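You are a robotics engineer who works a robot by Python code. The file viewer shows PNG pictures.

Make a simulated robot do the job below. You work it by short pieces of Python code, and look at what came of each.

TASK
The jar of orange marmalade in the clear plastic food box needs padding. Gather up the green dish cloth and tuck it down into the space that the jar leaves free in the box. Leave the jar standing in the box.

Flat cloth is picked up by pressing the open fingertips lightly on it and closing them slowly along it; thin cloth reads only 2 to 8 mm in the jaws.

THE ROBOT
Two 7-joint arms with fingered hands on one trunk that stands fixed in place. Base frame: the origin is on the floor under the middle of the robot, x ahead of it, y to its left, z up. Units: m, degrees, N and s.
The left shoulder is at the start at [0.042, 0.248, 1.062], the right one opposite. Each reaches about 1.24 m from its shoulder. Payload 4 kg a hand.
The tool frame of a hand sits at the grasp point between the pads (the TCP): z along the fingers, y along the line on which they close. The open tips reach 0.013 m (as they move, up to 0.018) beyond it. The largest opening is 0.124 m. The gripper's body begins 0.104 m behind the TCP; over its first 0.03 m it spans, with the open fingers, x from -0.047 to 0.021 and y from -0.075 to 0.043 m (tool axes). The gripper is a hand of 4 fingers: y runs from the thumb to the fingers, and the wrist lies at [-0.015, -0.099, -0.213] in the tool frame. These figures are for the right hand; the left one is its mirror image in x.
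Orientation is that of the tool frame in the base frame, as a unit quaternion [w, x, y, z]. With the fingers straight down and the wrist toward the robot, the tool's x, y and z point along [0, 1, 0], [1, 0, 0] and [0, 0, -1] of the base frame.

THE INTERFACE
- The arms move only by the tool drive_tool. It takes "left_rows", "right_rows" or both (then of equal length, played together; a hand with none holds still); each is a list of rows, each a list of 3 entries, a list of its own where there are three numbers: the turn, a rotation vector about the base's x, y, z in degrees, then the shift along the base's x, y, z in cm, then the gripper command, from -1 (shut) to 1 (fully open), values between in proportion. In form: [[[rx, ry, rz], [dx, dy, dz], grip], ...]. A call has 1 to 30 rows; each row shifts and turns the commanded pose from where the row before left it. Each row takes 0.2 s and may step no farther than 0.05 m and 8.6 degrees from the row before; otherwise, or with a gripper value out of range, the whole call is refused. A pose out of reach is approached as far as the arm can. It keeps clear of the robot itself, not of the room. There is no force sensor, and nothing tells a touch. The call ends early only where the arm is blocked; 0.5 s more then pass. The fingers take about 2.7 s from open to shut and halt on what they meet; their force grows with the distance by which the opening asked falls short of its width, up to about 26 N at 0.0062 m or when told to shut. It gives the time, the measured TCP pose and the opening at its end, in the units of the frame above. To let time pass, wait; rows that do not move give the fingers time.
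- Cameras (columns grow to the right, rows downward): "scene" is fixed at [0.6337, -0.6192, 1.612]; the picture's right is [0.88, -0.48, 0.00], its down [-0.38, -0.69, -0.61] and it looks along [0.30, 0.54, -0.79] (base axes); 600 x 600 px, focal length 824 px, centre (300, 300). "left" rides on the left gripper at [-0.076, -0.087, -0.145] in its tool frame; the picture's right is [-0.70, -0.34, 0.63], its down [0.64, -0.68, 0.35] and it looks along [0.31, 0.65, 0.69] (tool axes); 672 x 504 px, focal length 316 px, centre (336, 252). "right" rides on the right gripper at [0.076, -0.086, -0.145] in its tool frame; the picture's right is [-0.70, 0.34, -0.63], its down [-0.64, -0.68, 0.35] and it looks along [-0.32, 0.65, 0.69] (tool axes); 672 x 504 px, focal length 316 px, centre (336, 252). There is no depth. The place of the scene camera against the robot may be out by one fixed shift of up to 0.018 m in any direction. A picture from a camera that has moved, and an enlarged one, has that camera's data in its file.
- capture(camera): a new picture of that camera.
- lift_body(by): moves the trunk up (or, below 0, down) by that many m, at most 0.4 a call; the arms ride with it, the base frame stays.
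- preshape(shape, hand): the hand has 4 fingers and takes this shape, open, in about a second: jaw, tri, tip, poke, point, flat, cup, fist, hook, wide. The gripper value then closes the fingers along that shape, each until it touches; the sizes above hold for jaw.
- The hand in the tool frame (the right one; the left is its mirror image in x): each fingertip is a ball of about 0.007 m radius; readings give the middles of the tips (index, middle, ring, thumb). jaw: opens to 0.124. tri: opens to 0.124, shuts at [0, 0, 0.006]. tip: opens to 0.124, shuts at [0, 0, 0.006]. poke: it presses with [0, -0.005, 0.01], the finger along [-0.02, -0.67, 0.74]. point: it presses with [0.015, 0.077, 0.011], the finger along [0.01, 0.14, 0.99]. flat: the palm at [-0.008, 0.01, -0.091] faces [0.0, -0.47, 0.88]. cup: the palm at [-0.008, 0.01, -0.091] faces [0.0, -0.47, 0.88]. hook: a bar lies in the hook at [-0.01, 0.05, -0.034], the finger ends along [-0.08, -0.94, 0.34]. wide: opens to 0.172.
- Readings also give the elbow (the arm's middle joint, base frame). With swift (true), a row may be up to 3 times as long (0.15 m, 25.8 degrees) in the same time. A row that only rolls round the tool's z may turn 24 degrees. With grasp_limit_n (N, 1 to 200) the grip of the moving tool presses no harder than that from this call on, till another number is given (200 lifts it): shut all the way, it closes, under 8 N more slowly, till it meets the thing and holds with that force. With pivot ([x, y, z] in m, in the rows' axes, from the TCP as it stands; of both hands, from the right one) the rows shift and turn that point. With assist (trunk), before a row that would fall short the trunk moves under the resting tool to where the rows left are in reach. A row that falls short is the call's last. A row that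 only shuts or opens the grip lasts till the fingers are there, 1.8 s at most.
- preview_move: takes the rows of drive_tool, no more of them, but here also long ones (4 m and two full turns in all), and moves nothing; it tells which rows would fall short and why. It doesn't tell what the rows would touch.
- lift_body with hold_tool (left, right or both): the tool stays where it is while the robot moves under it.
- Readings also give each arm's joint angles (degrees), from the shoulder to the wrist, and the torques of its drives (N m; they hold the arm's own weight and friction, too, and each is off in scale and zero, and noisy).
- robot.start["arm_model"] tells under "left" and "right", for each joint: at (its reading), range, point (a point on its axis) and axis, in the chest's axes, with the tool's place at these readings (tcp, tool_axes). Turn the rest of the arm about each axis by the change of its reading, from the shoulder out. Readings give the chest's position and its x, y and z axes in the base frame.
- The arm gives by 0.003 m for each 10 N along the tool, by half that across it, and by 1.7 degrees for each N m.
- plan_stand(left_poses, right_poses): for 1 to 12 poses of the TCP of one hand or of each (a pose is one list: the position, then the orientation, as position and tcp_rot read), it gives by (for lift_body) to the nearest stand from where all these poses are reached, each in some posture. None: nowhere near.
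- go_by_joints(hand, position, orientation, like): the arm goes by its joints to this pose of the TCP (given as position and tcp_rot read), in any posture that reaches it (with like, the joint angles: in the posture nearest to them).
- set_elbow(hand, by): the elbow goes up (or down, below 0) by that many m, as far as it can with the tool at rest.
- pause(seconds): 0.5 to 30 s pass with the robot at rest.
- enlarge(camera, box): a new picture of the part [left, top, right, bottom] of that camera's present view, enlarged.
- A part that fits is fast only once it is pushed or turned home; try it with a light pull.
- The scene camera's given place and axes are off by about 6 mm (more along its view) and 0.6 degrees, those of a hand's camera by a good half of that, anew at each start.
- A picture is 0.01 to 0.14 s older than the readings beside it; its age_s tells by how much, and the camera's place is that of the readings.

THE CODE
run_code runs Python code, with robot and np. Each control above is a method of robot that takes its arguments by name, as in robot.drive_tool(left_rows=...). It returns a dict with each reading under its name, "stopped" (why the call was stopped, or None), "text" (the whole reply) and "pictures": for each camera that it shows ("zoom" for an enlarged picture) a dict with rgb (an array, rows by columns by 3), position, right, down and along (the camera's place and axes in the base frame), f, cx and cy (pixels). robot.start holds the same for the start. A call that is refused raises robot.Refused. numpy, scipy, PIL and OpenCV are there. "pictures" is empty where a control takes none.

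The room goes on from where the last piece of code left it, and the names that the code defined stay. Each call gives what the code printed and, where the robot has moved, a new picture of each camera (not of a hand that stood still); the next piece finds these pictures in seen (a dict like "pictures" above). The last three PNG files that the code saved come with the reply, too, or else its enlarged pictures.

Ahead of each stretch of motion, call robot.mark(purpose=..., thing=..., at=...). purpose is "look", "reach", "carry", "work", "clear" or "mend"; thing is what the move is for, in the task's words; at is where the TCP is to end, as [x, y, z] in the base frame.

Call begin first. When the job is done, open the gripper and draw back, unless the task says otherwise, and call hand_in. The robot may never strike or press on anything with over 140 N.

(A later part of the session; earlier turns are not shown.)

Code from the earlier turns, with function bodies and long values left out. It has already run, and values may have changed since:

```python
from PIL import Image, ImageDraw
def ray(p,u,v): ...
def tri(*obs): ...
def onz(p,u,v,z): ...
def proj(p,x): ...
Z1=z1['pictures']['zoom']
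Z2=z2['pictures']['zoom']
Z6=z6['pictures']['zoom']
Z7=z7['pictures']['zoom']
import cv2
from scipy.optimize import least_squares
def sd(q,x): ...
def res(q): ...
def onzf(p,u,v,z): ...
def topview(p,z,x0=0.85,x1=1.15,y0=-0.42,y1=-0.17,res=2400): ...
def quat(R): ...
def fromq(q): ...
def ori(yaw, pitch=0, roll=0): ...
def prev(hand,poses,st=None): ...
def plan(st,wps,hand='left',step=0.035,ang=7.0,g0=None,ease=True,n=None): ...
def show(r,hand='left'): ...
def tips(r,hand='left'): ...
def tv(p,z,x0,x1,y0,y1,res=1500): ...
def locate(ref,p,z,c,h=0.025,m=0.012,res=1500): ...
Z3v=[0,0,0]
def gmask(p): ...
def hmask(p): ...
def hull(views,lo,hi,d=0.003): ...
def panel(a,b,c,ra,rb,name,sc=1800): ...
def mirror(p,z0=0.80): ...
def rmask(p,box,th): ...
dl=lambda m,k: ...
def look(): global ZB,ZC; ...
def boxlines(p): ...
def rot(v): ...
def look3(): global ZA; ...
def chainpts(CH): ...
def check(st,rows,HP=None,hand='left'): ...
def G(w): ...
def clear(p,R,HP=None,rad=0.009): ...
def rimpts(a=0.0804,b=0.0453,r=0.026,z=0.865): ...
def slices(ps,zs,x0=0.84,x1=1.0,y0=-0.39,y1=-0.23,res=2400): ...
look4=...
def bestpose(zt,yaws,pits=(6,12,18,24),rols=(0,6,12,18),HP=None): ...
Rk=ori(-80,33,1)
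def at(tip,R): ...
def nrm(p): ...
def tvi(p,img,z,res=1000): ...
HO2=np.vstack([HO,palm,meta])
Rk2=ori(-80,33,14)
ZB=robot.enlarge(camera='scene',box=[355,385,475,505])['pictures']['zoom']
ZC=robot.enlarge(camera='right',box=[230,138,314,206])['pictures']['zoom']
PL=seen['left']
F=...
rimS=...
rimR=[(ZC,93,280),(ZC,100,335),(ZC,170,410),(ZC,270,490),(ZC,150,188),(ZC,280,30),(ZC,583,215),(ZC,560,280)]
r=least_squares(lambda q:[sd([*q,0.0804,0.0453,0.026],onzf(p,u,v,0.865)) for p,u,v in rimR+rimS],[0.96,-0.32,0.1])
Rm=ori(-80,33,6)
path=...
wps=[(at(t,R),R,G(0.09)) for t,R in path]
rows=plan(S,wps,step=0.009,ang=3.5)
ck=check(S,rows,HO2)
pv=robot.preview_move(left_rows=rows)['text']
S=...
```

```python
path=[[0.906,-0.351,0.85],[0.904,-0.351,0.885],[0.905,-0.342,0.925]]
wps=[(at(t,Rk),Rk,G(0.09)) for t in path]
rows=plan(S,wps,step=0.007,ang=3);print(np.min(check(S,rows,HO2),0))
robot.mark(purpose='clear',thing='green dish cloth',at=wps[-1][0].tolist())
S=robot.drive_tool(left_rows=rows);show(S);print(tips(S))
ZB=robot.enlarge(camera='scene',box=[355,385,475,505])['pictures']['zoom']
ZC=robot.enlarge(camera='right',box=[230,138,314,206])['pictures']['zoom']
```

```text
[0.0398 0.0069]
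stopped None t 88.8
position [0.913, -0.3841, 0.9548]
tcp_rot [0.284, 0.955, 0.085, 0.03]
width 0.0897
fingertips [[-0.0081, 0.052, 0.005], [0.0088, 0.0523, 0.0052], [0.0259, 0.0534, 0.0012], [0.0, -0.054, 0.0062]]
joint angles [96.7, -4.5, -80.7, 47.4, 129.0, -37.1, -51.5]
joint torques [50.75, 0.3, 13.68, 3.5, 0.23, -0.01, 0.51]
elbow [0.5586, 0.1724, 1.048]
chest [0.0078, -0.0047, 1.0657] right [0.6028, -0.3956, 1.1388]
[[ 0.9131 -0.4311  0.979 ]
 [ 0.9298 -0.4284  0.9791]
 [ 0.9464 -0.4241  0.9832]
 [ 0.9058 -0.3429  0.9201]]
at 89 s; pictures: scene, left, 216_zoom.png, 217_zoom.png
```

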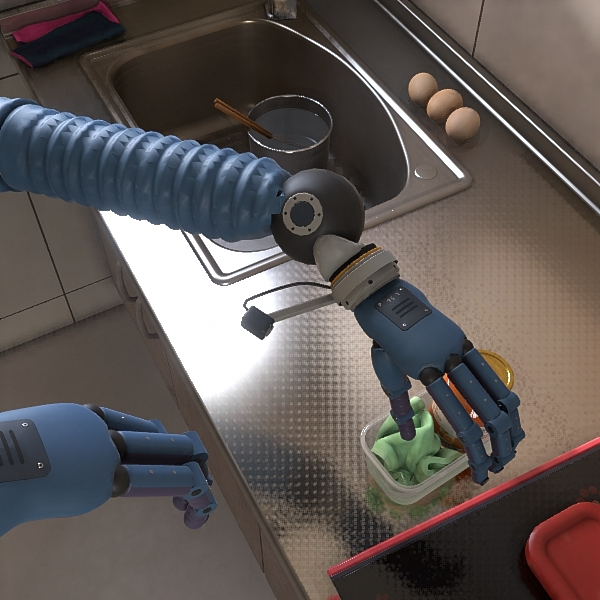

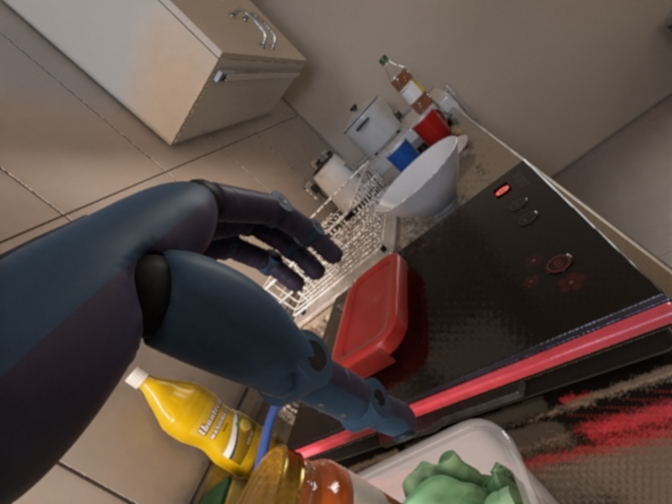

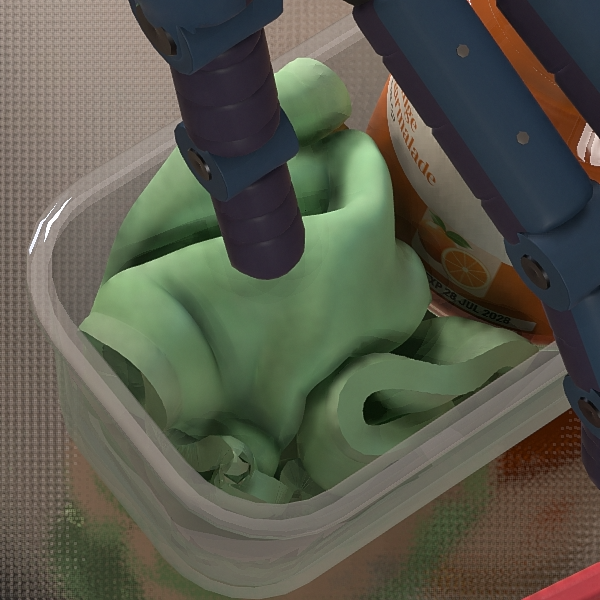

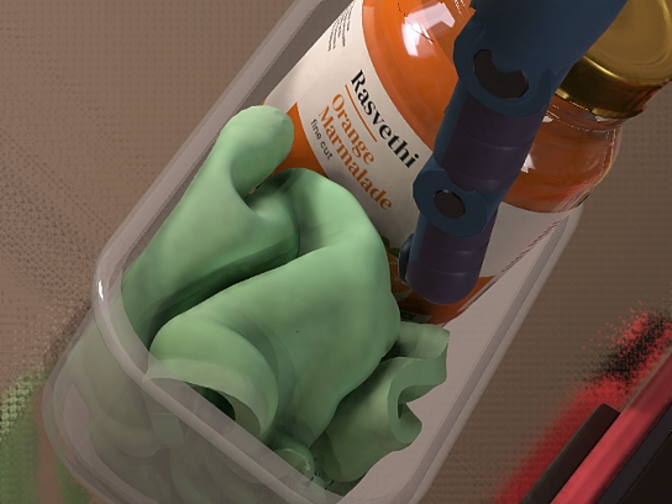

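```python
F={'tip':[(ZB,238,460),(ZC,305,463)],'hem left':[(ZB,82,327),(ZC,145,375)],'hem mid':[(ZB,170,400),(ZC,265,410)],'far left':[(ZB,312,85),(ZC,265,130)],'crest inner':[(ZB,335,208),(ZC,345,243)],'crest':[(ZB,375,185),(ZC,365,225)],'crest far':[(ZB,350,138),(ZC,300,175)],'tube far':[(ZB,540,347),(ZC,448,332)],'tube hole':[(ZB,368,412),(ZC,403,410)],'right bump':[(ZB,405,280),(ZC,385,305)]}
for k,o in F.items():
    x,e=tri(*o);print(k,x,e)
```

```text
tip [ 0.8973 -0.3504  0.8572] [0.0016, 0.0016]
hem left [ 0.8856 -0.3106  0.8563] [0.002, 0.002]
hem mid [ 0.8894 -0.3361  0.8688] [0.0002, 0.0002]
far left [ 0.9509 -0.2932  0.875 ] [0.0012, 0.0012]
crest inner [ 0.9353 -0.3232  0.8821] [0.002, 0.002]
crest [ 0.9448 -0.3234  0.8825] [0.0026, 0.0026]
crest far [ 0.9525 -0.3057  0.8709] [0.0012, 0.0012]
tube far [ 0.9662 -0.3575  0.8539] [0.0012, 0.0012]
tube hole [ 0.9208 -0.3588  0.8693] [0.0021, 0.0021]
right bump [ 0.943  -0.3393  0.8698] [0.0029, 0.0029]
at 89 s; pictures: none, as the robot has not moved
```

```python
wps=[([0.895,-0.345,1.01],ori(-68,27,1),G(0.11)),([0.84,-0.17,1.07],ori(-35,12,0),1)]
rows=plan(S,wps,step=0.035,ang=6,g0=G(0.09));print(np.min(check(S,rows,HO2),0))
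pv=robot.preview_move(left_rows=rows)['text'];print(len(rows),pv)
if pv.startswith('every row'):
    robot.mark(purpose='clear',thing='green dish cloth',at=[0.84,-0.17,1.07])
    S=robot.drive_tool(left_rows=rows);show(S)
    S=robot.pause(seconds=4)
    ZB=robot.enlarge(camera='scene',box=[340,330,540,530])['pictures']['zoom']
    ZB2=robot.enlarge(camera='scene',box=[355,385,475,505])['pictures']['zoom']
    ZC=robot.enlarge(camera='right',box=[210,110,335,210])['pictures']['zoom']
```

```text
[0.0704 0.0653]
10 every row is in reach
left fingertips at the last pose, as now bent (base frame): [[0.878, -0.205, 1.077], [0.888, -0.191, 1.077], [0.898, -0.177, 1.081], [0.798, -0.139, 1.054]]
stopped None t 91.2
position [0.8399, -0.168, 1.0707]
tcp_rot [0.091, 0.882, 0.459, 0.05]
width 0.1237
fingertips [[-0.008, 0.0689, 0.0048], [0.0095, 0.0689, 0.005], [0.0245, 0.0697, -0.0001], [0.0007, -0.0694, 0.0013]]
joint angles [136.4, 11.4, -119.9, 86.1, 94.9, -33.9, 46.2]
joint torques [42.31, 4.64, 14.46, -9.07, -0.6, 0.13, 0.45]
elbow [0.4622, 0.3207, 1.3633]
chest [0.0085, -0.0024, 1.0659] right [0.6025, -0.3954, 1.1391]
at 95 s; pictures: scene, left, 222_zoom.png, 223_zoom.png, 224_zoom.png
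```

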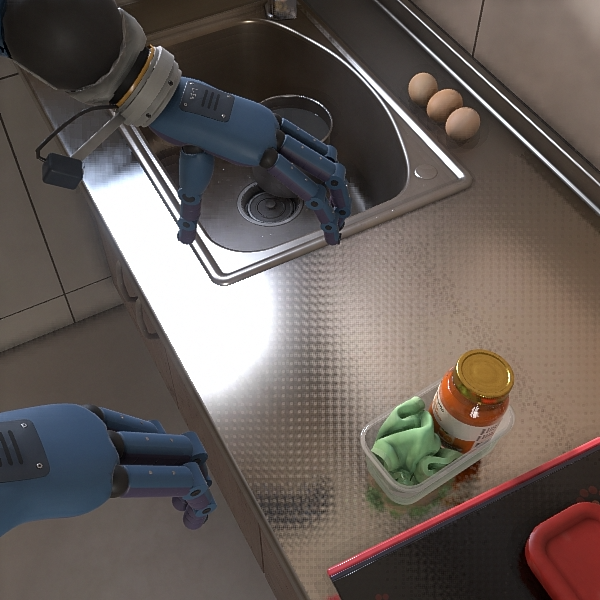

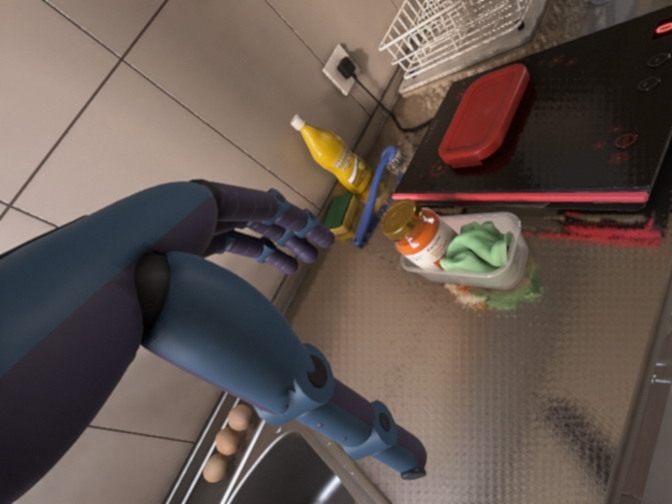

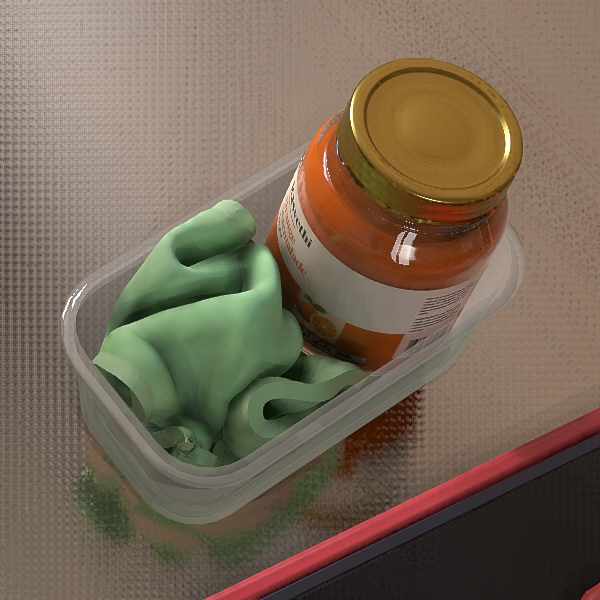

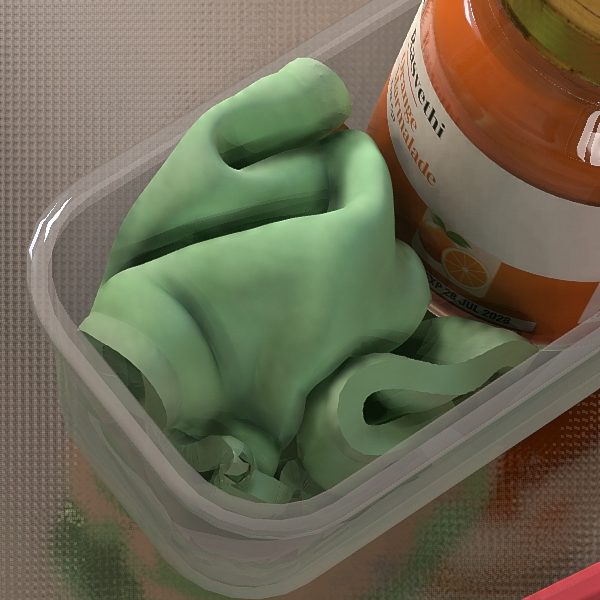

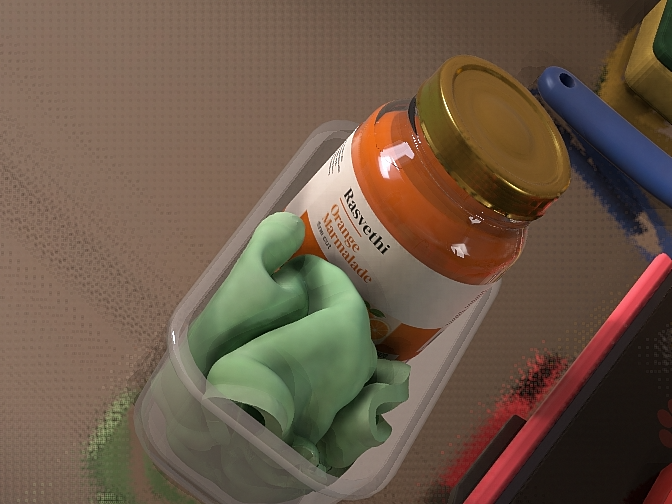

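```python
l0,_=tri((Z1,420,138),(Z2,439,134));l1,e=tri((ZB,435,129),(ZC,504,119));print('lid',l0,l1,e)
o0,e0=tri((Z6,507,288),(Z7,378,256));o1,e1=tri((ZB2,463,266),(ZC,379,324));print('orange',o0,e0,o1,e1)
a=robot.enlarge(camera='scene',box=[410,340,530,470])['pictures']['zoom']
b=robot.enlarge(camera='left',box=[375,185,545,305])['pictures']['zoom']
Image.fromarray(np.hstack([Z1['rgb'],ZB['rgb']])).save('cmp.png')
```

```text
lid [ 1.0018 -0.3185  0.9227] [ 1.0013 -0.3232  0.9365] [0.0006, 0.0006]
orange [ 0.9655 -0.3312  0.8458] [0.0018, 0.0018] [ 0.9584 -0.3388  0.8656] [0.0007, 0.0007]
at 95 s; pictures: cmp.png
```

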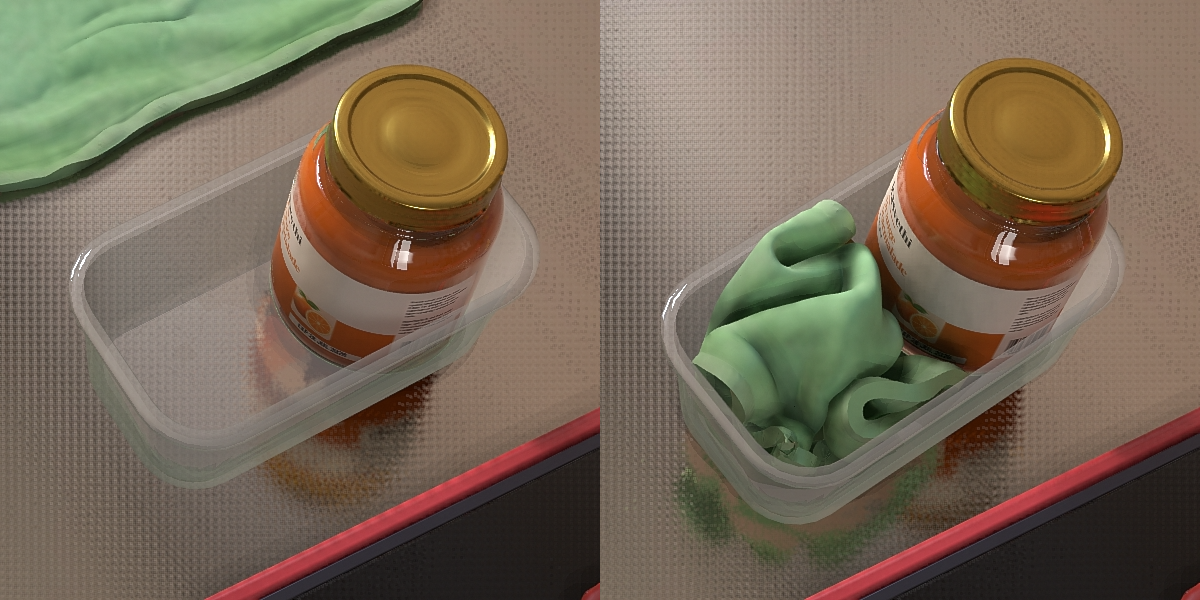

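```python
JA=robot.enlarge(camera='left',box=[375,190,535,300])['pictures']['zoom']
JB=robot.enlarge(camera='scene',box=[415,345,525,480])['pictures']['zoom']
JC=robot.enlarge(camera='right',box=[250,115,325,195])['pictures']['zoom']
```

```text
at 95 s; pictures: 228_zoom.png, 229_zoom.png, 230_zoom.png
```

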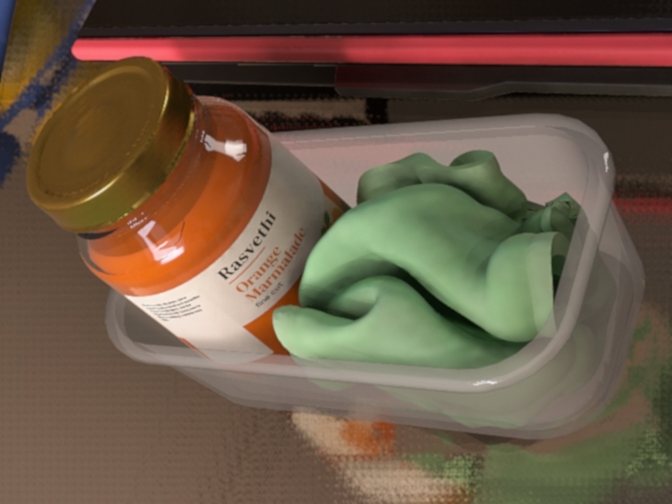

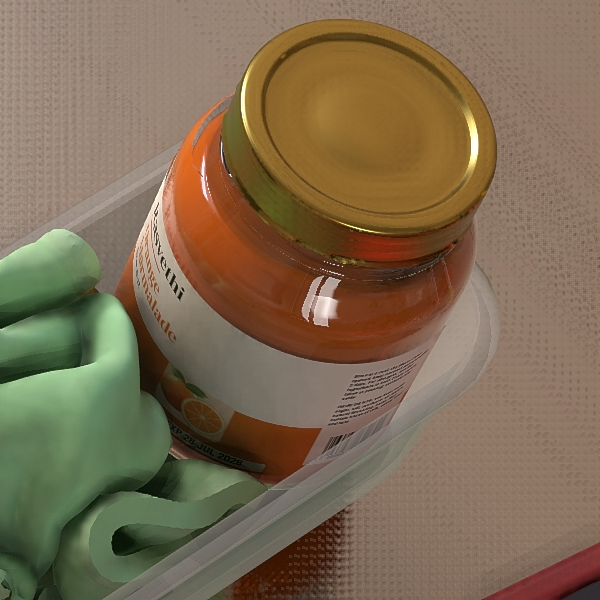

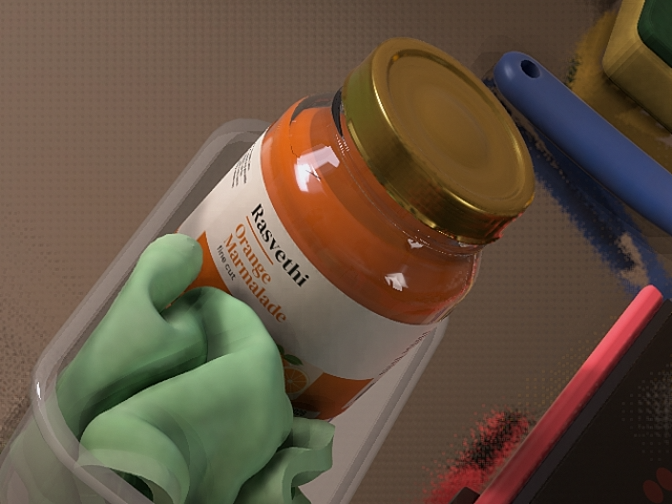

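```python
from scipy.spatial import cKDTree
def fitcircle(obs,c0):
    t=np.linspace(0,2*np.pi,720)
    def res(q):
        R=rot([q[3],q[4],0]);C=np.array(q[:3])+R.apply(np.c_[np.cos(t),np.sin(t),0*t])*q[5];out=[]
        for p,pts in obs:
            r=C-np.array(p['position']);z=r@np.array(p['along']);uv=np.c_[p['cx']+p['f']*(r@np.array(p['right']))/z,p['cy']+p['f']*(r@np.array(p['down']))/z]
            for a in pts:
                d=np.linalg.norm(uv-a,axis=1);i=d.argmin()%719;tn=uv[i+1]-uv[i-1 if i else 718];tn/=np.linalg.norm(tn);out.append(tn[0]*(a[1]-uv[i,1])-tn[1]*(a[0]-uv[i,0]))
        return out
    r=least_squares(res,[*c0,0,0,0.024],x_scale=[.001,.001,.001,1,1,.001],diff_step=None);return np.round(r.x,4),np.round(np.std(r.fun),2)
def crop(p,box,s=4):
    return cv2.resize(p['rgb'][box[1]:box[3],box[0]:box[2]],None,fx=s,fy=s,interpolation=cv2.INTER_CUBIC)
def goldcontour(p,box):
    im=cv2.GaussianBlur(p['rgb'],(0,0),1);h=cv2.cvtColor(im,cv2.COLOR_RGB2HSV);return h
# label features, start and now
F0={'R':[(Z7,350,84)],}
now={'lid':[(JB,365,128),(JC,457,126),(JA,97,133)],'R':[(JB,159,210),(JC,258,212),(JA,228,274)],'i':[(JB,180,295),(JC,302,280),(JA,272,217)],'e':[(JB,173,338),(JC,283,317),(JA,302,234)],'orange':[(JB,203,414),(JC,296,381)]}
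was={'lid':[(Z1,420,138),(Z2,439,134)],'R':[(Z6,461,78),(Z7,350,86)],'i':[(Z6,474,153),(Z7,382,156)],'e':[(Z6,468,198),(Z7,365,190)],'orange':[(Z6,507,288),(Z7,378,256)]}
for k in now: print(k,'was',tri(*was[k]),'now',tri(*now[k]),'now S+R',tri(*now[k][:2])[0])
print('now',fitcircle([(JB,[(263,88),(272,58),(300,38),(340,33),(400,48),(450,90),(475,140),(470,185),(440,213),(395,221),(340,205),(290,163)]),(JC,[(387,72),(398,52),(420,50),(460,75),(500,125),(521,170),(517,195),(497,203),(460,183),(420,140),(395,100)])],[1.0,-0.322,0.935]))
print('was',fitcircle([(Z1,[(347,128),(355,96),(385,77),(420,76),(460,93),(487,125),(492,160),(478,188),(440,200),(395,191),(360,163)]),(Z2,[(392,110),(397,90),(415,83),(445,95),(475,125),(487,160),(478,182),(455,186),(420,168),(398,138)])],[1.0,-0.32,0.923]))
```

```text
lid was (array([ 1.0018, -0.3185,  0.9227]), [0.0002, 0.0002]) now (array([ 1.0026, -0.3235,  0.934 ]), [0.0011, 0.0022, 0.0017]) now S+R [ 0.9991 -0.3252  0.938 ]
R was (array([ 0.9738, -0.2955,  0.8768]), [0.0009, 0.0009]) now (array([ 0.9703, -0.3003,  0.8892]), [0.0011, 0.0016, 0.0007]) now S+R [ 0.969  -0.3011  0.8912]
i was (array([ 0.9648, -0.3133,  0.8762]), [0.0012, 0.0012]) now (array([ 0.9621, -0.3211,  0.8899]), [0.001, 0.0018, 0.0011]) now S+R [ 0.9599 -0.3222  0.8924]
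e was (array([ 0.9634, -0.3161,  0.8632]), [0.0012, 0.0012]) now (array([ 0.9609, -0.3238,  0.8755]), [0.0011, 0.0022, 0.0014]) now S+R [ 0.9581 -0.3252  0.879 ]
orange was (array([ 0.9655, -0.3312,  0.8458]), [0.0018, 0.0018]) now (array([ 0.9587, -0.3396,  0.8645]), [0.0018, 0.0018]) now S+R [ 0.9587 -0.3396  0.8645]
now (array([ 1.0009, -0.3246,  0.937 ,  3.5699, 11.5359,  0.0248]), np.float64(1.99))
was (array([ 1.0016, -0.3185,  0.9232,  1.8272,  1.3371,  0.0244]), np.float64(2.12))
at 95 s; pictures: none, as the robot has not moved
```

```python
import os,glob
fs=sorted(glob.glob('*.png'));print(os.getcwd(),[f for f in fs if f[0].isdigit()])
print(Image.open('142_zoom.png').info)
# full pose of the box rim now
rimA=[(JA,107,320),(JA,125,352),(JA,250,372),(JA,400,386),(JA,480,390),(JA,540,370),(JA,580,300),(JA,610,200),(JA,608,150),(JA,570,118),(JA,500,115),(JA,300,130)]
rimB=[(ZB,110,262),(ZB,72,292),(ZB,62,330),(ZB,80,375),(ZB,130,447),(ZB,165,480),(ZB,205,491),(ZB,240,482),(ZB,400,390),(ZB,505,310),(ZB,523,270),(ZB,280,160)]
rimC=[(ZC,168,325),(ZC,172,365),(ZC,240,440),(ZC,300,485),(ZC,345,501),(ZC,385,485),(ZC,460,365),(ZC,502,280),(ZC,335,121),(ZC,305,138),(ZC,215,250)]
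def res6(q):
    R=rot([q[3],q[4],q[5]]);n=R.apply([0,0,1]);out=[]
    for p,u,v in rimA+rimB+rimC:
        o,d=ray(p,u,v);x=o+d*((np.array(q[:3])-o)@n)/(d@n);l=R.inv().apply(x-q[:3]);out.append(sd([0,0,0,0.0804,0.0453,0.026],l))
    return out
r=least_squares(res6,[0.957,-0.326,0.865,0,0,2.5],x_scale=[.001]*3+[1]*3);print(np.round(r.x,4),np.round(np.std(r.fun),4))
```

```text
/workdir/runs/start0 []
Traceback (most recent call last):
  File "code70", line 4, in <module>
    print(Image.open('142_zoom.png').info)
          ~~~~~~~~~~^^^^^^^^^^^^^^^^
FileNotFoundError: [Errno 2] No such file or directory: '142_zoom.png'
at 95 s; pictures: none, as the robot has not moved
```

```python
rimA=[(JA,107,320),(JA,125,352),(JA,250,372),(JA,400,386),(JA,480,390),(JA,540,370),(JA,580,300),(JA,610,200),(JA,608,150),(JA,570,118),(JA,500,115),(JA,300,130)]
rimB=[(ZB,110,262),(ZB,72,292),(ZB,62,330),(ZB,80,375),(ZB,130,447),(ZB,165,480),(ZB,205,491),(ZB,240,482),(ZB,400,390),(ZB,505,310),(ZB,523,270),(ZB,280,160)]
rimC=[(ZC,168,325),(ZC,172,365),(ZC,240,440),(ZC,300,485),(ZC,345,501),(ZC,385,485),(ZC,460,365),(ZC,502,280),(ZC,335,121),(ZC,305,138),(ZC,215,250)]
def res6(q,rim):
    R=rot([q[3],q[4],q[5]]);n=R.apply([0,0,1]);out=[]
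    for p,u,v in rim:
        o,d=ray(p,u,v);x=o+d*((np.array(q[:3])-o)@n)/(d@n);l=R.inv().apply(x-q[:3]);out.append(sd([0,0,0,0.0804,0.0453,0.026],l))
    return out
for rim in (rimA+rimB+rimC,rimB+rimC):
    r=least_squares(res6,[0.957,-0.326,0.865,0,0,2.5],x_scale=[.001]*3+[1]*3,args=(rim,));print(np.round(r.x,4),np.round(np.std(r.fun),4))
rim0=[(Z6,430,16),(Z6,300,78),(Z6,200,122),(Z6,130,160),(Z6,100,190),(Z6,91,230),(Z6,100,280),(Z6,150,370),(Z6,200,448),(Z1,535,285),(Z1,540,258),(Z1,525,215),(Z7,320,12),(Z7,240,90),(Z7,165,165),(Z7,143,200),(Z7,143,235),(Z7,165,275),(Z7,230,335),(Z7,300,395),(Z7,350,420),(Z7,385,422),(Z7,410,405),(Z7,500,295),(Z7,572,200),(Z7,580,175),(Z2,330,110),(Z2,315,118)]
r=least_squares(res6,[0.965,-0.32,0.865,0,0,0],x_scale=[.001]*3+[1]*3,args=(rim0,));print('start',np.round(r.x,4),np.round(np.std(r.fun),4))
def boost(p,g=2.2):
    im=p['rgb'].astype('f4');m=cv2.GaussianBlur(im,(0,0),25);return np.clip((im-m)*g+m*1.15,0,255).astype('u1')
K1=robot.enlarge(camera='left',box=[395,250,495,320])['pictures']['zoom']
K2=robot.enlarge(camera='scene',box=[425,415,525,515])['pictures']['zoom']
Image.fromarray(boost(K1)).save('k1.png');Image.fromarray(boost(K2)).save('k2.png')
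```

```text
[ 0.9579 -0.3248  0.8648  0.3573 -1.201   5.0711] 0.0017
[ 0.9566 -0.3251  0.8658 -0.1438 -1.563   4.7252] 0.0017
start [ 0.9651 -0.3197  0.8654 -0.5817 -0.5738  0.2554] 0.0007
at 95 s; pictures: k1.png, k2.png
```

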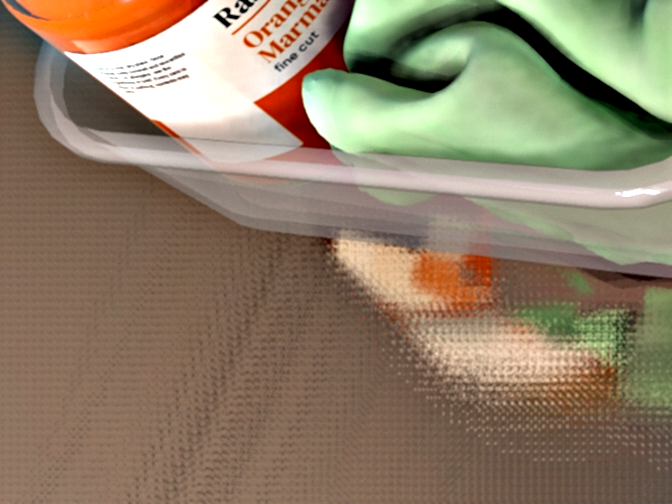

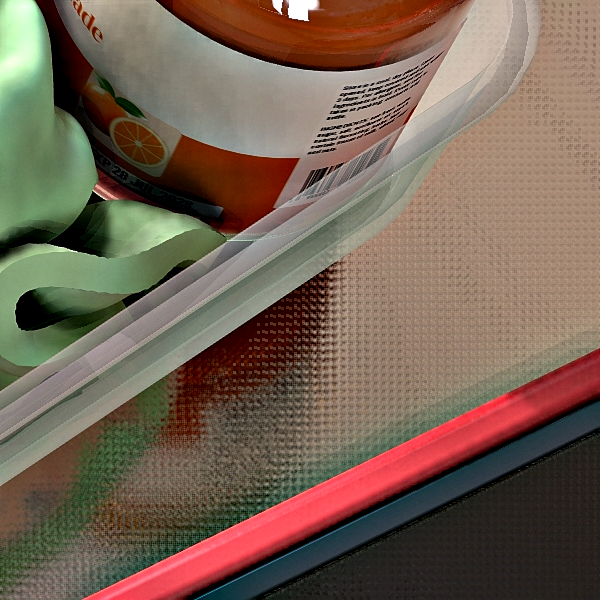

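```python
N2=robot.enlarge(camera='right',box=[215,105,335,225])['pictures']['zoom']
N1=robot.enlarge(camera='scene',box=[340,330,540,530])['pictures']['zoom']
def up(p,box,s): return cv2.resize(p['rgb'][box[1]:box[3],box[0]:box[2]],None,fx=s,fy=s,interpolation=cv2.INTER_CUBIC)
Image.fromarray(np.hstack([up(Z2,(240,40,560,350),2),up(N2,(240,40,560,350),2)])).save('k1.png')
Image.fromarray(np.hstack([up(Z1,(240,40,560,400),2),up(N1,(240,40,560,400),2)])).save('k2.png')
```

```text
at 95 s; pictures: k1.png, k2.png
```

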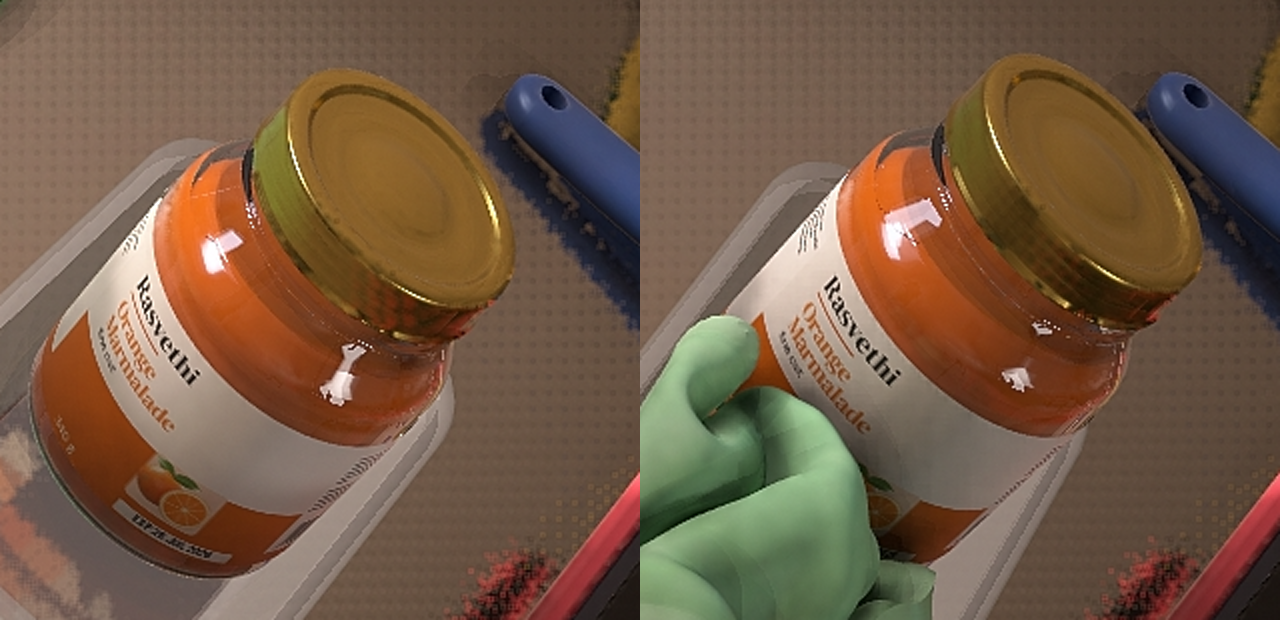

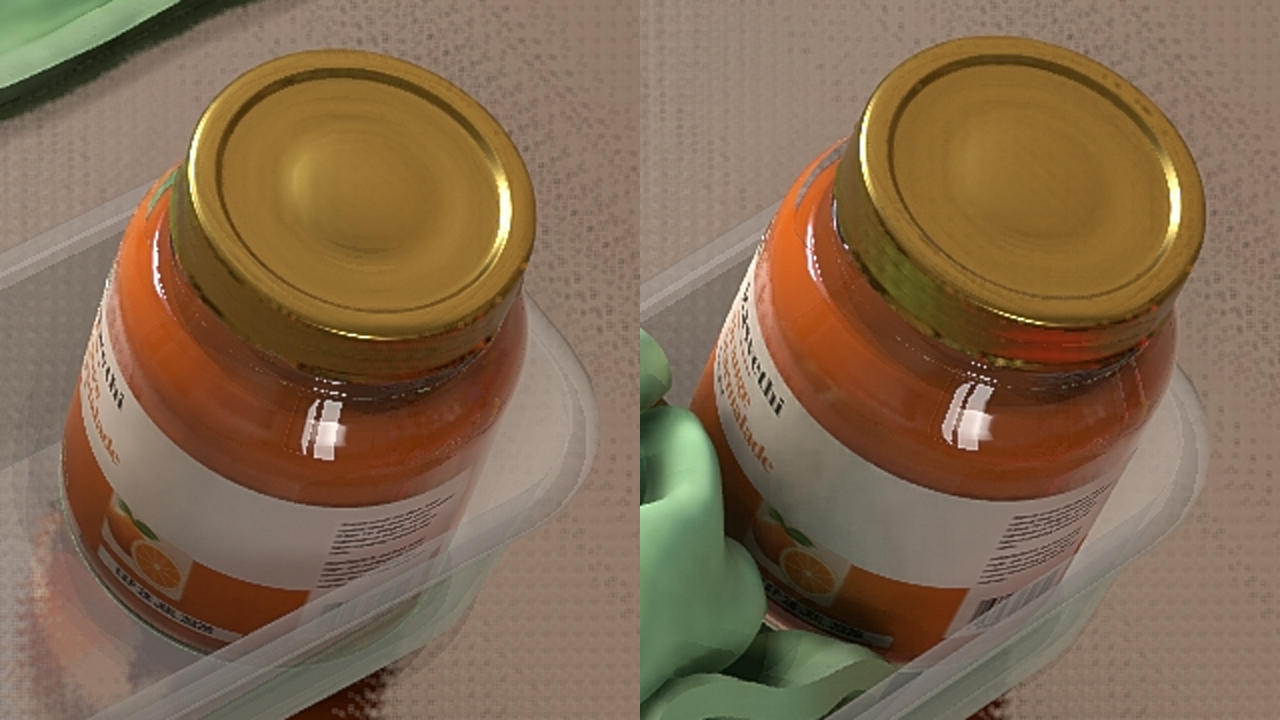

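```python
Rj=ori(-45,12,0)
wps=[([0.96,-0.295,1.015],ori(-43,12,0),-0.6),([0.99,-0.328,0.975],Rj,-1),([0.99,-0.328,0.958],Rj,-1)]
rows=plan(S,wps,step=0.02,ang=4,g0=0.9)
pv=robot.preview_move(left_rows=rows+[[Z3v,[-0.8,0.2,-2.5],-1]])['text'];print(len(rows),pv)
if pv.startswith('every row'):
    robot.mark(purpose='mend',thing='jar of orange marmalade',at=[0.99,-0.328,0.958])
    S=robot.drive_tool(left_rows=rows);show(S);print(tips(S))
    def lookj():
        global N1,N2
        N2=robot.enlarge(camera='right',box=[215,105,335,225])['pictures']['zoom']
        N1=robot.enlarge(camera='scene',box=[340,330,540,530])['pictures']['zoom']
    lookj()
```

```text
16 every row is in reach
left fingertips at the last pose, as now bent (base frame): [[1.025, -0.381, 0.943], [1.037, -0.369, 0.943], [1.048, -0.357, 0.948], [0.934, -0.28, 0.917]]
stopped None t 99.0
position [0.9898, -0.3295, 0.9578]
tcp_rot [0.098, 0.917, 0.384, 0.04]
width 0.0001
fingertips [[-0.0062, 0.0043, 0.0049], [0.0092, 0.0037, 0.004], [0.0248, 0.0043, 0.0004], [0.0004, -0.0019, 0.0053]]
joint angles [105.8, -10.9, -93.4, 36.2, 95.2, -43.3, 3.8]
joint torques [51.3, 4.56, 9.91, -0.96, -0.37, 0.37, 0.5]
elbow [0.5403, 0.1151, 1.1261]
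chest [0.0081, -0.0059, 1.0679] right [0.6022, -0.3959, 1.139]
[[ 0.9892 -0.3376  0.9539]
 [ 0.9994 -0.3261  0.9547]
 [ 1.0103 -0.3148  0.9583]
 [ 0.9895 -0.3287  0.9522]]
at 100 s; pictures: scene, left, 237_zoom.png, 238_zoom.png
```

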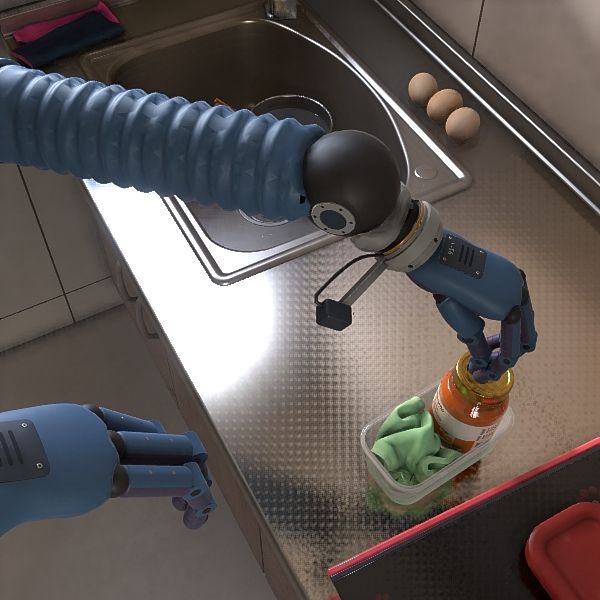

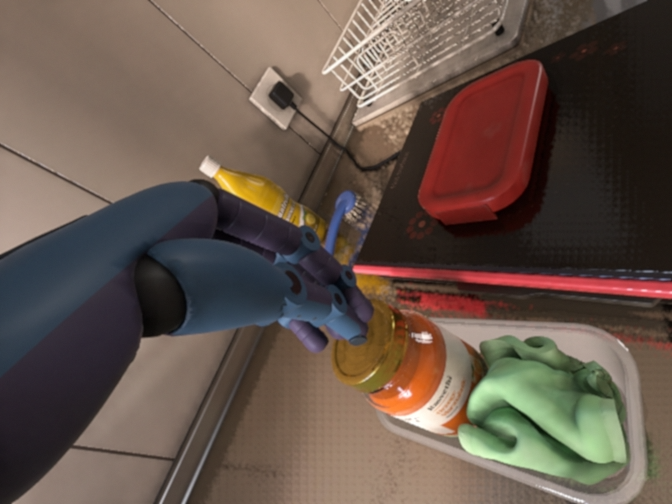

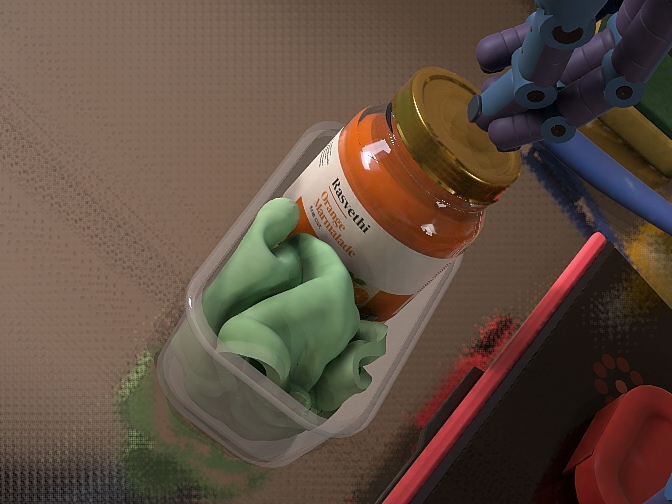

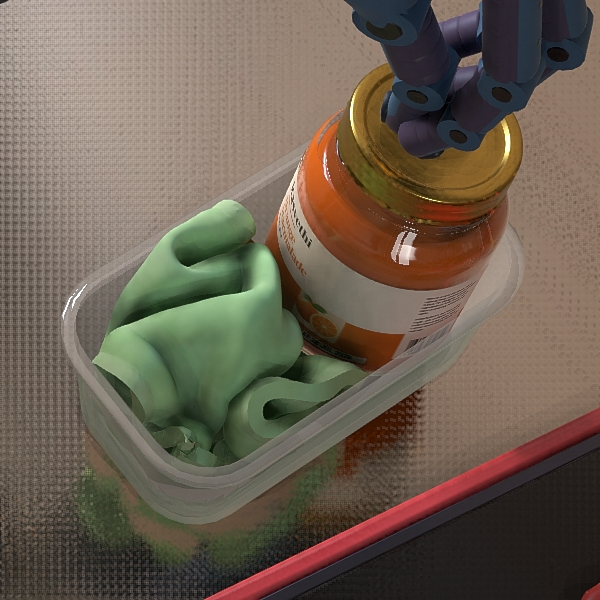

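```python
rows=[[Z3v,d,-1] for d in ([-0.05,0.1,-0.3],[-0.05,0.15,-0.35],[0,0.1,-0.3],[-0.1,0,-0.25],[-0.1,0,-0.2],[-0.05,0,-0.1])]
robot.mark(purpose='mend',thing='jar of orange marmalade',at=[0.986,-0.326,0.943])
S=robot.drive_tool(left_rows=rows);show(S);print(tips(S));lookj()
```

```text
stopped None t 102.2
position [0.9874, -0.3258, 0.9449]
tcp_rot [0.099, 0.917, 0.384, 0.04]
width 0.0001
fingertips [[-0.0088, 0.0036, 0.0053], [0.009, 0.005, 0.0051], [0.0248, 0.0043, 0.0004], [0.0004, -0.0019, 0.0053]]
joint angles [105.1, -9.9, -94.0, 38.5, 93.8, -42.4, 5.5]
joint torques [49.19, 3.77, 9.22, 0.27, -0.21, 0.02, 0.52]
elbow [0.5424, 0.123, 1.1214]
chest [0.0079, -0.0058, 1.0679] right [0.6023, -0.3958, 1.1388]
[[ 0.9845 -0.3353  0.9405]
 [ 0.998  -0.3236  0.941 ]
 [ 1.0079 -0.3111  0.9454]
 [ 0.9871 -0.325   0.9393]]
at 103 s; pictures: scene, left, 241_zoom.png, 242_zoom.png
```

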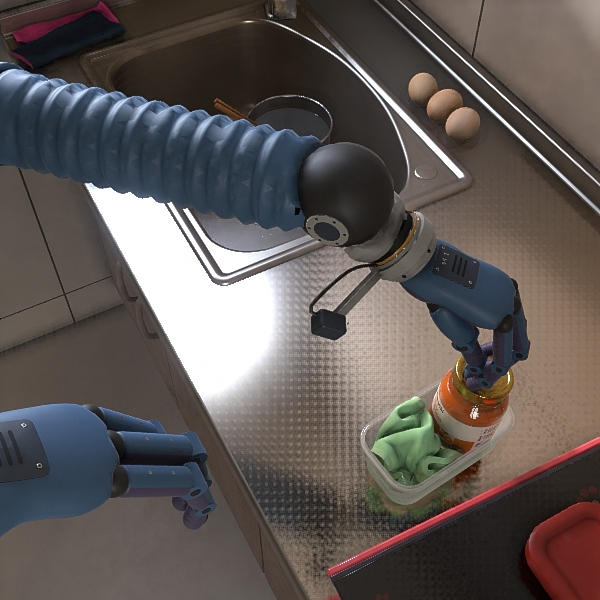

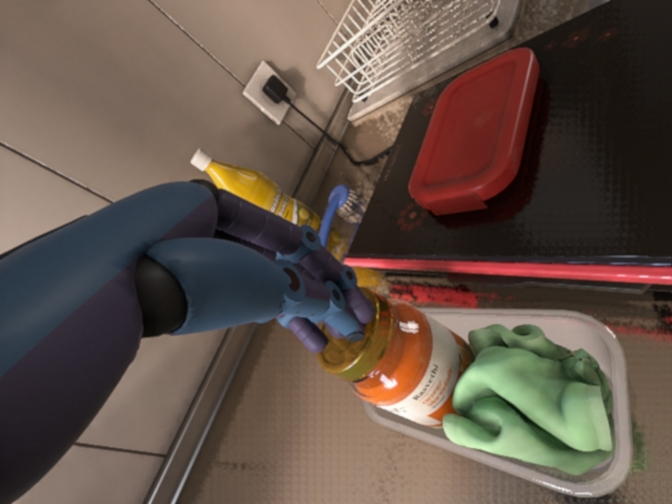

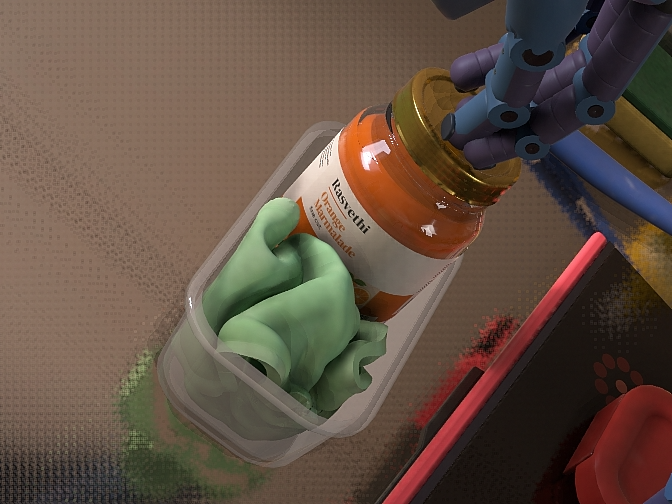

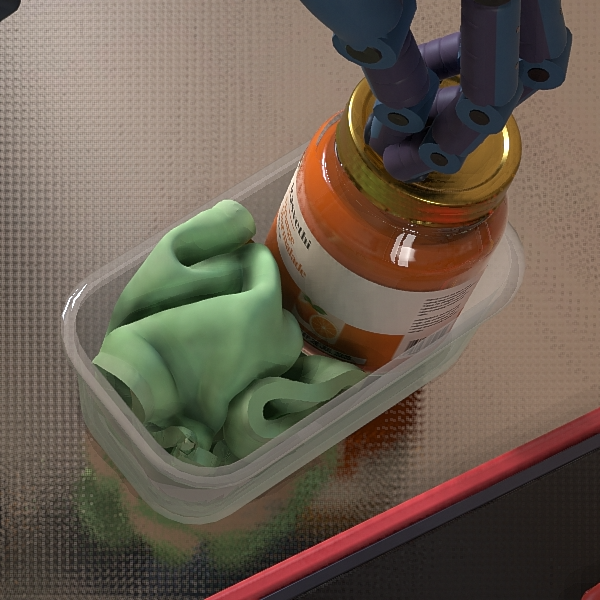

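```python
rows=[[Z3v,[-0.08,0.01,-0.125],-1]]*4
robot.mark(purpose='mend',thing='jar of orange marmalade',at=[0.984,-0.325,0.939])
S=robot.drive_tool(left_rows=rows);show(S);print(tips(S));lookj()
```

```text
stopped None t 104.9
position [0.9837, -0.3259, 0.9431]
tcp_rot [0.099, 0.917, 0.384, 0.039]
width 0.0001
fingertips [[-0.0093, 0.0062, 0.0058], [0.0085, 0.0053, 0.0057], [0.0248, 0.0043, 0.0004], [-0.0003, -0.0012, 0.0053]]
joint angles [105.1, -9.3, -94.2, 39.7, 93.3, -42.2, 6.5]
joint torques [43.95, 4.65, 5.17, -0.82, -0.65, -0.97, 0.1]
elbow [0.5414, 0.1249, 1.1188]
chest [0.0068, -0.0056, 1.0692] right [0.6012, -0.3951, 1.1381]
[[ 0.9823 -0.3377  0.9388]
 [ 0.9942 -0.3243  0.9386]
 [ 1.0042 -0.3112  0.9435]
 [ 0.9834 -0.3261  0.9377]]
at 106 s; pictures: scene, left, 245_zoom.png, 246_zoom.png
```

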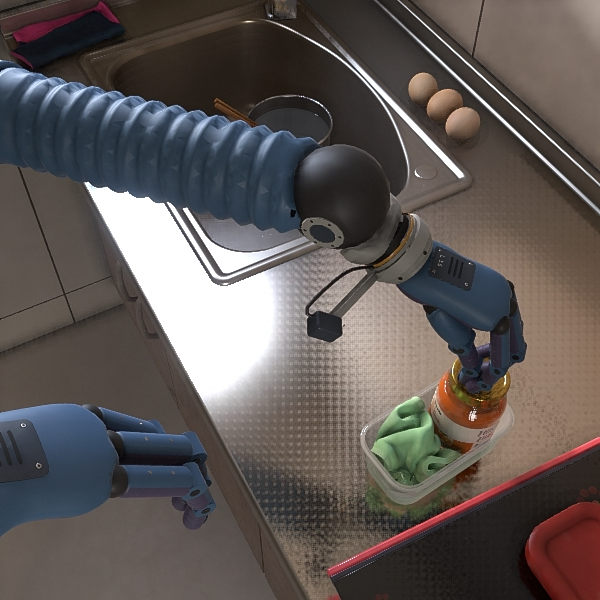

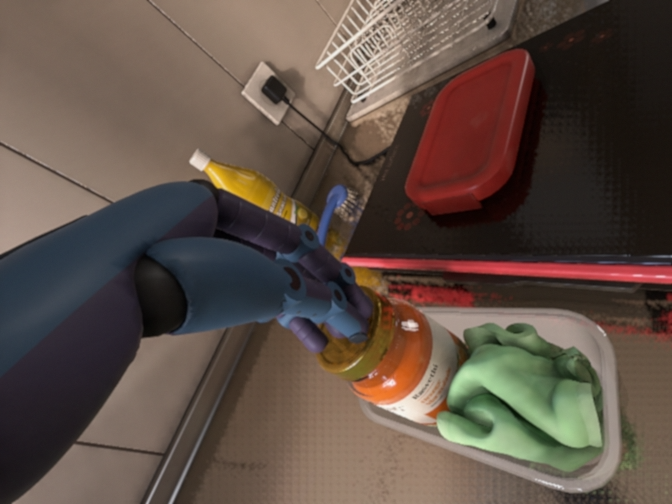

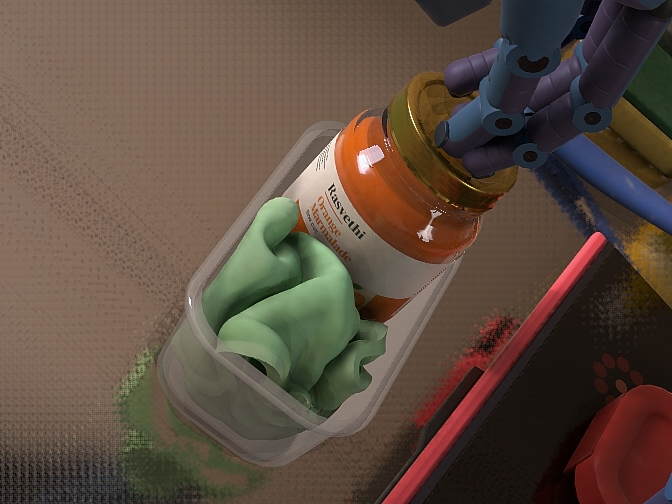

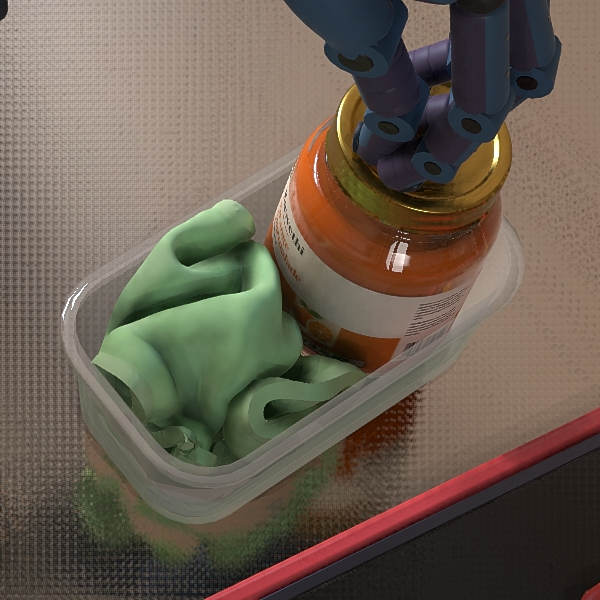

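```python
from scipy.ndimage import map_coordinates
C0=np.array([1.0005,-0.3185,0.865]);RJ=0.0355
def projN(p,X):
    r=X-np.array(p['position']);z=r@np.array(p['along']);return np.c_[p['cx']+p['f']*(r@np.array(p['right']))/z,p['cy']+p['f']*(r@np.array(p['down']))/z]
def feat(p,s):
    im=p['rgb'].astype('f4')+8;return cv2.GaussianBlur(im[...,2]/im[...,0],(0,0),s),cv2.GaussianBlur(np.log(im[...,1]),(0,0),s)-cv2.GaussianBlur(np.log(im[...,1]),(0,0),s*3+4)
def bad(p):
    im=cv2.GaussianBlur(p['rgb'],(0,0),1).astype('f4');return cv2.dilate((((im[...,1]>im[...,0]*1.05))|(im[...,2]>im[...,0]*1.1)).astype('u1'),np.ones((11,11)))>0
def samp(a,uv): return map_coordinates(a,[uv[:,1],uv[:,0]],order=1,mode='nearest')
def surf(a0,a1,z0,z1):
    A,Zz=np.meshgrid(np.radians(np.linspace(a0,a1,90)),np.linspace(z0,z1,60));return np.c_[C0[0]+RJ*np.cos(A.ravel()),C0[1]+RJ*np.sin(A.ravel()),Zz.ravel()]
def jarpose(n1,n2,q0):
    q=np.array(q0,float)
    for s in (5,2.5,1.2):
        sets=[]
        for p0,p1,X in ((Z1,n1,np.vstack([surf(160,225,0.835,0.893),surf(225,280,0.868,0.893)])),(Z2,n2,surf(125,235,0.835,0.893))):
            Y=rot(q[3:]).apply(X-C0)+C0+q[:3];k=samp(bad(p1).astype('f4'),projN(p1,Y))<0.1;X=X[k]
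            sets.append((p1,X,[samp(f,projN(p0,X)) for f in feat(p0,s)],feat(p1,s)))
        def res(q):
            o=[]
            for p1,X,ref,F1 in sets:
                uv=projN(p1,rot(q[3:]).apply(X-C0)+C0+q[:3]);o+=[samp(F1[0],uv)-ref[0],samp(F1[1],uv)-ref[1]]
            return np.concatenate(o)
        sc=np.array([.001]*3+[1]*3)
        r=least_squares(lambda u:res(q+(u-10)*sc),np.full(6,10.),loss='soft_l1',f_scale=0.08,diff_step=0.01);q=q+(r.x-10)*sc
    ax=rot(q[3:]).apply([0,0,1]);print('shift at rim level',np.round(q[:3],4),'rot',np.round(q[3:],1),'tilt',round(np.degrees(np.arccos(ax[2])),1),'lid',np.round(C0+q[:3]+ax*0.058,4),'foot',np.round(C0+q[:3]-ax*0.055,4),'rms',round(np.std(r.fun),3))
    return q
print('before press');qb=jarpose(ZB,ZC,[-0.008,-0.005,0.012,0,7,4])
print('now');qn=jarpose(N1,N2,qb)
```

```text
before press
shift at rim level [-0.0057 -0.0044  0.0133] rot [1.4 3.9 6.6] tilt 4.1 lid [ 0.9988 -0.3242  0.9362] foot [ 0.991  -0.3218  0.8235] rms 0.064
now
shift at rim level [-0.0079 -0.0049  0.0131] rot [1.1 0.8 6.3] tilt 1.4 lid [ 0.9936 -0.3245  0.9361] foot [ 0.9918 -0.3224  0.8231] rms 0.069
at 106 s; pictures: none, as the robot has not moved
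```

```python
S=robot.pause(seconds=3);show(S);lookj();qn=jarpose(N1,N2,qn)
```

```text
stopped None t 111.0
position [0.9839, -0.3251, 0.9412]
tcp_rot [0.098, 0.917, 0.384, 0.039]
width 0.0001
fingertips [[-0.0086, 0.0048, 0.0052], [0.0085, 0.0053, 0.0057], [0.0248, 0.0043, 0.0004], [0.0002, -0.0024, 0.0049]]
joint angles [105.1, -9.3, -94.2, 39.8, 93.3, -42.2, 6.6]
joint torques [45.87, 5.65, 7.15, -1.22, -0.71, -0.39, 0.2]
elbow [0.5414, 0.1249, 1.1188]
chest [0.007, -0.0057, 1.0691] right [0.6013, -0.3951, 1.1382]
shift at rim level [-0.007  -0.0051  0.0122] rot [-0.4 -0.3  3.8] tilt 0.5 lid [ 0.9932 -0.3232  0.9352] foot [ 0.9938 -0.3239  0.8222] rms 0.078
at 112 s; pictures: scene, 249_zoom.png, 250_zoom.png
```

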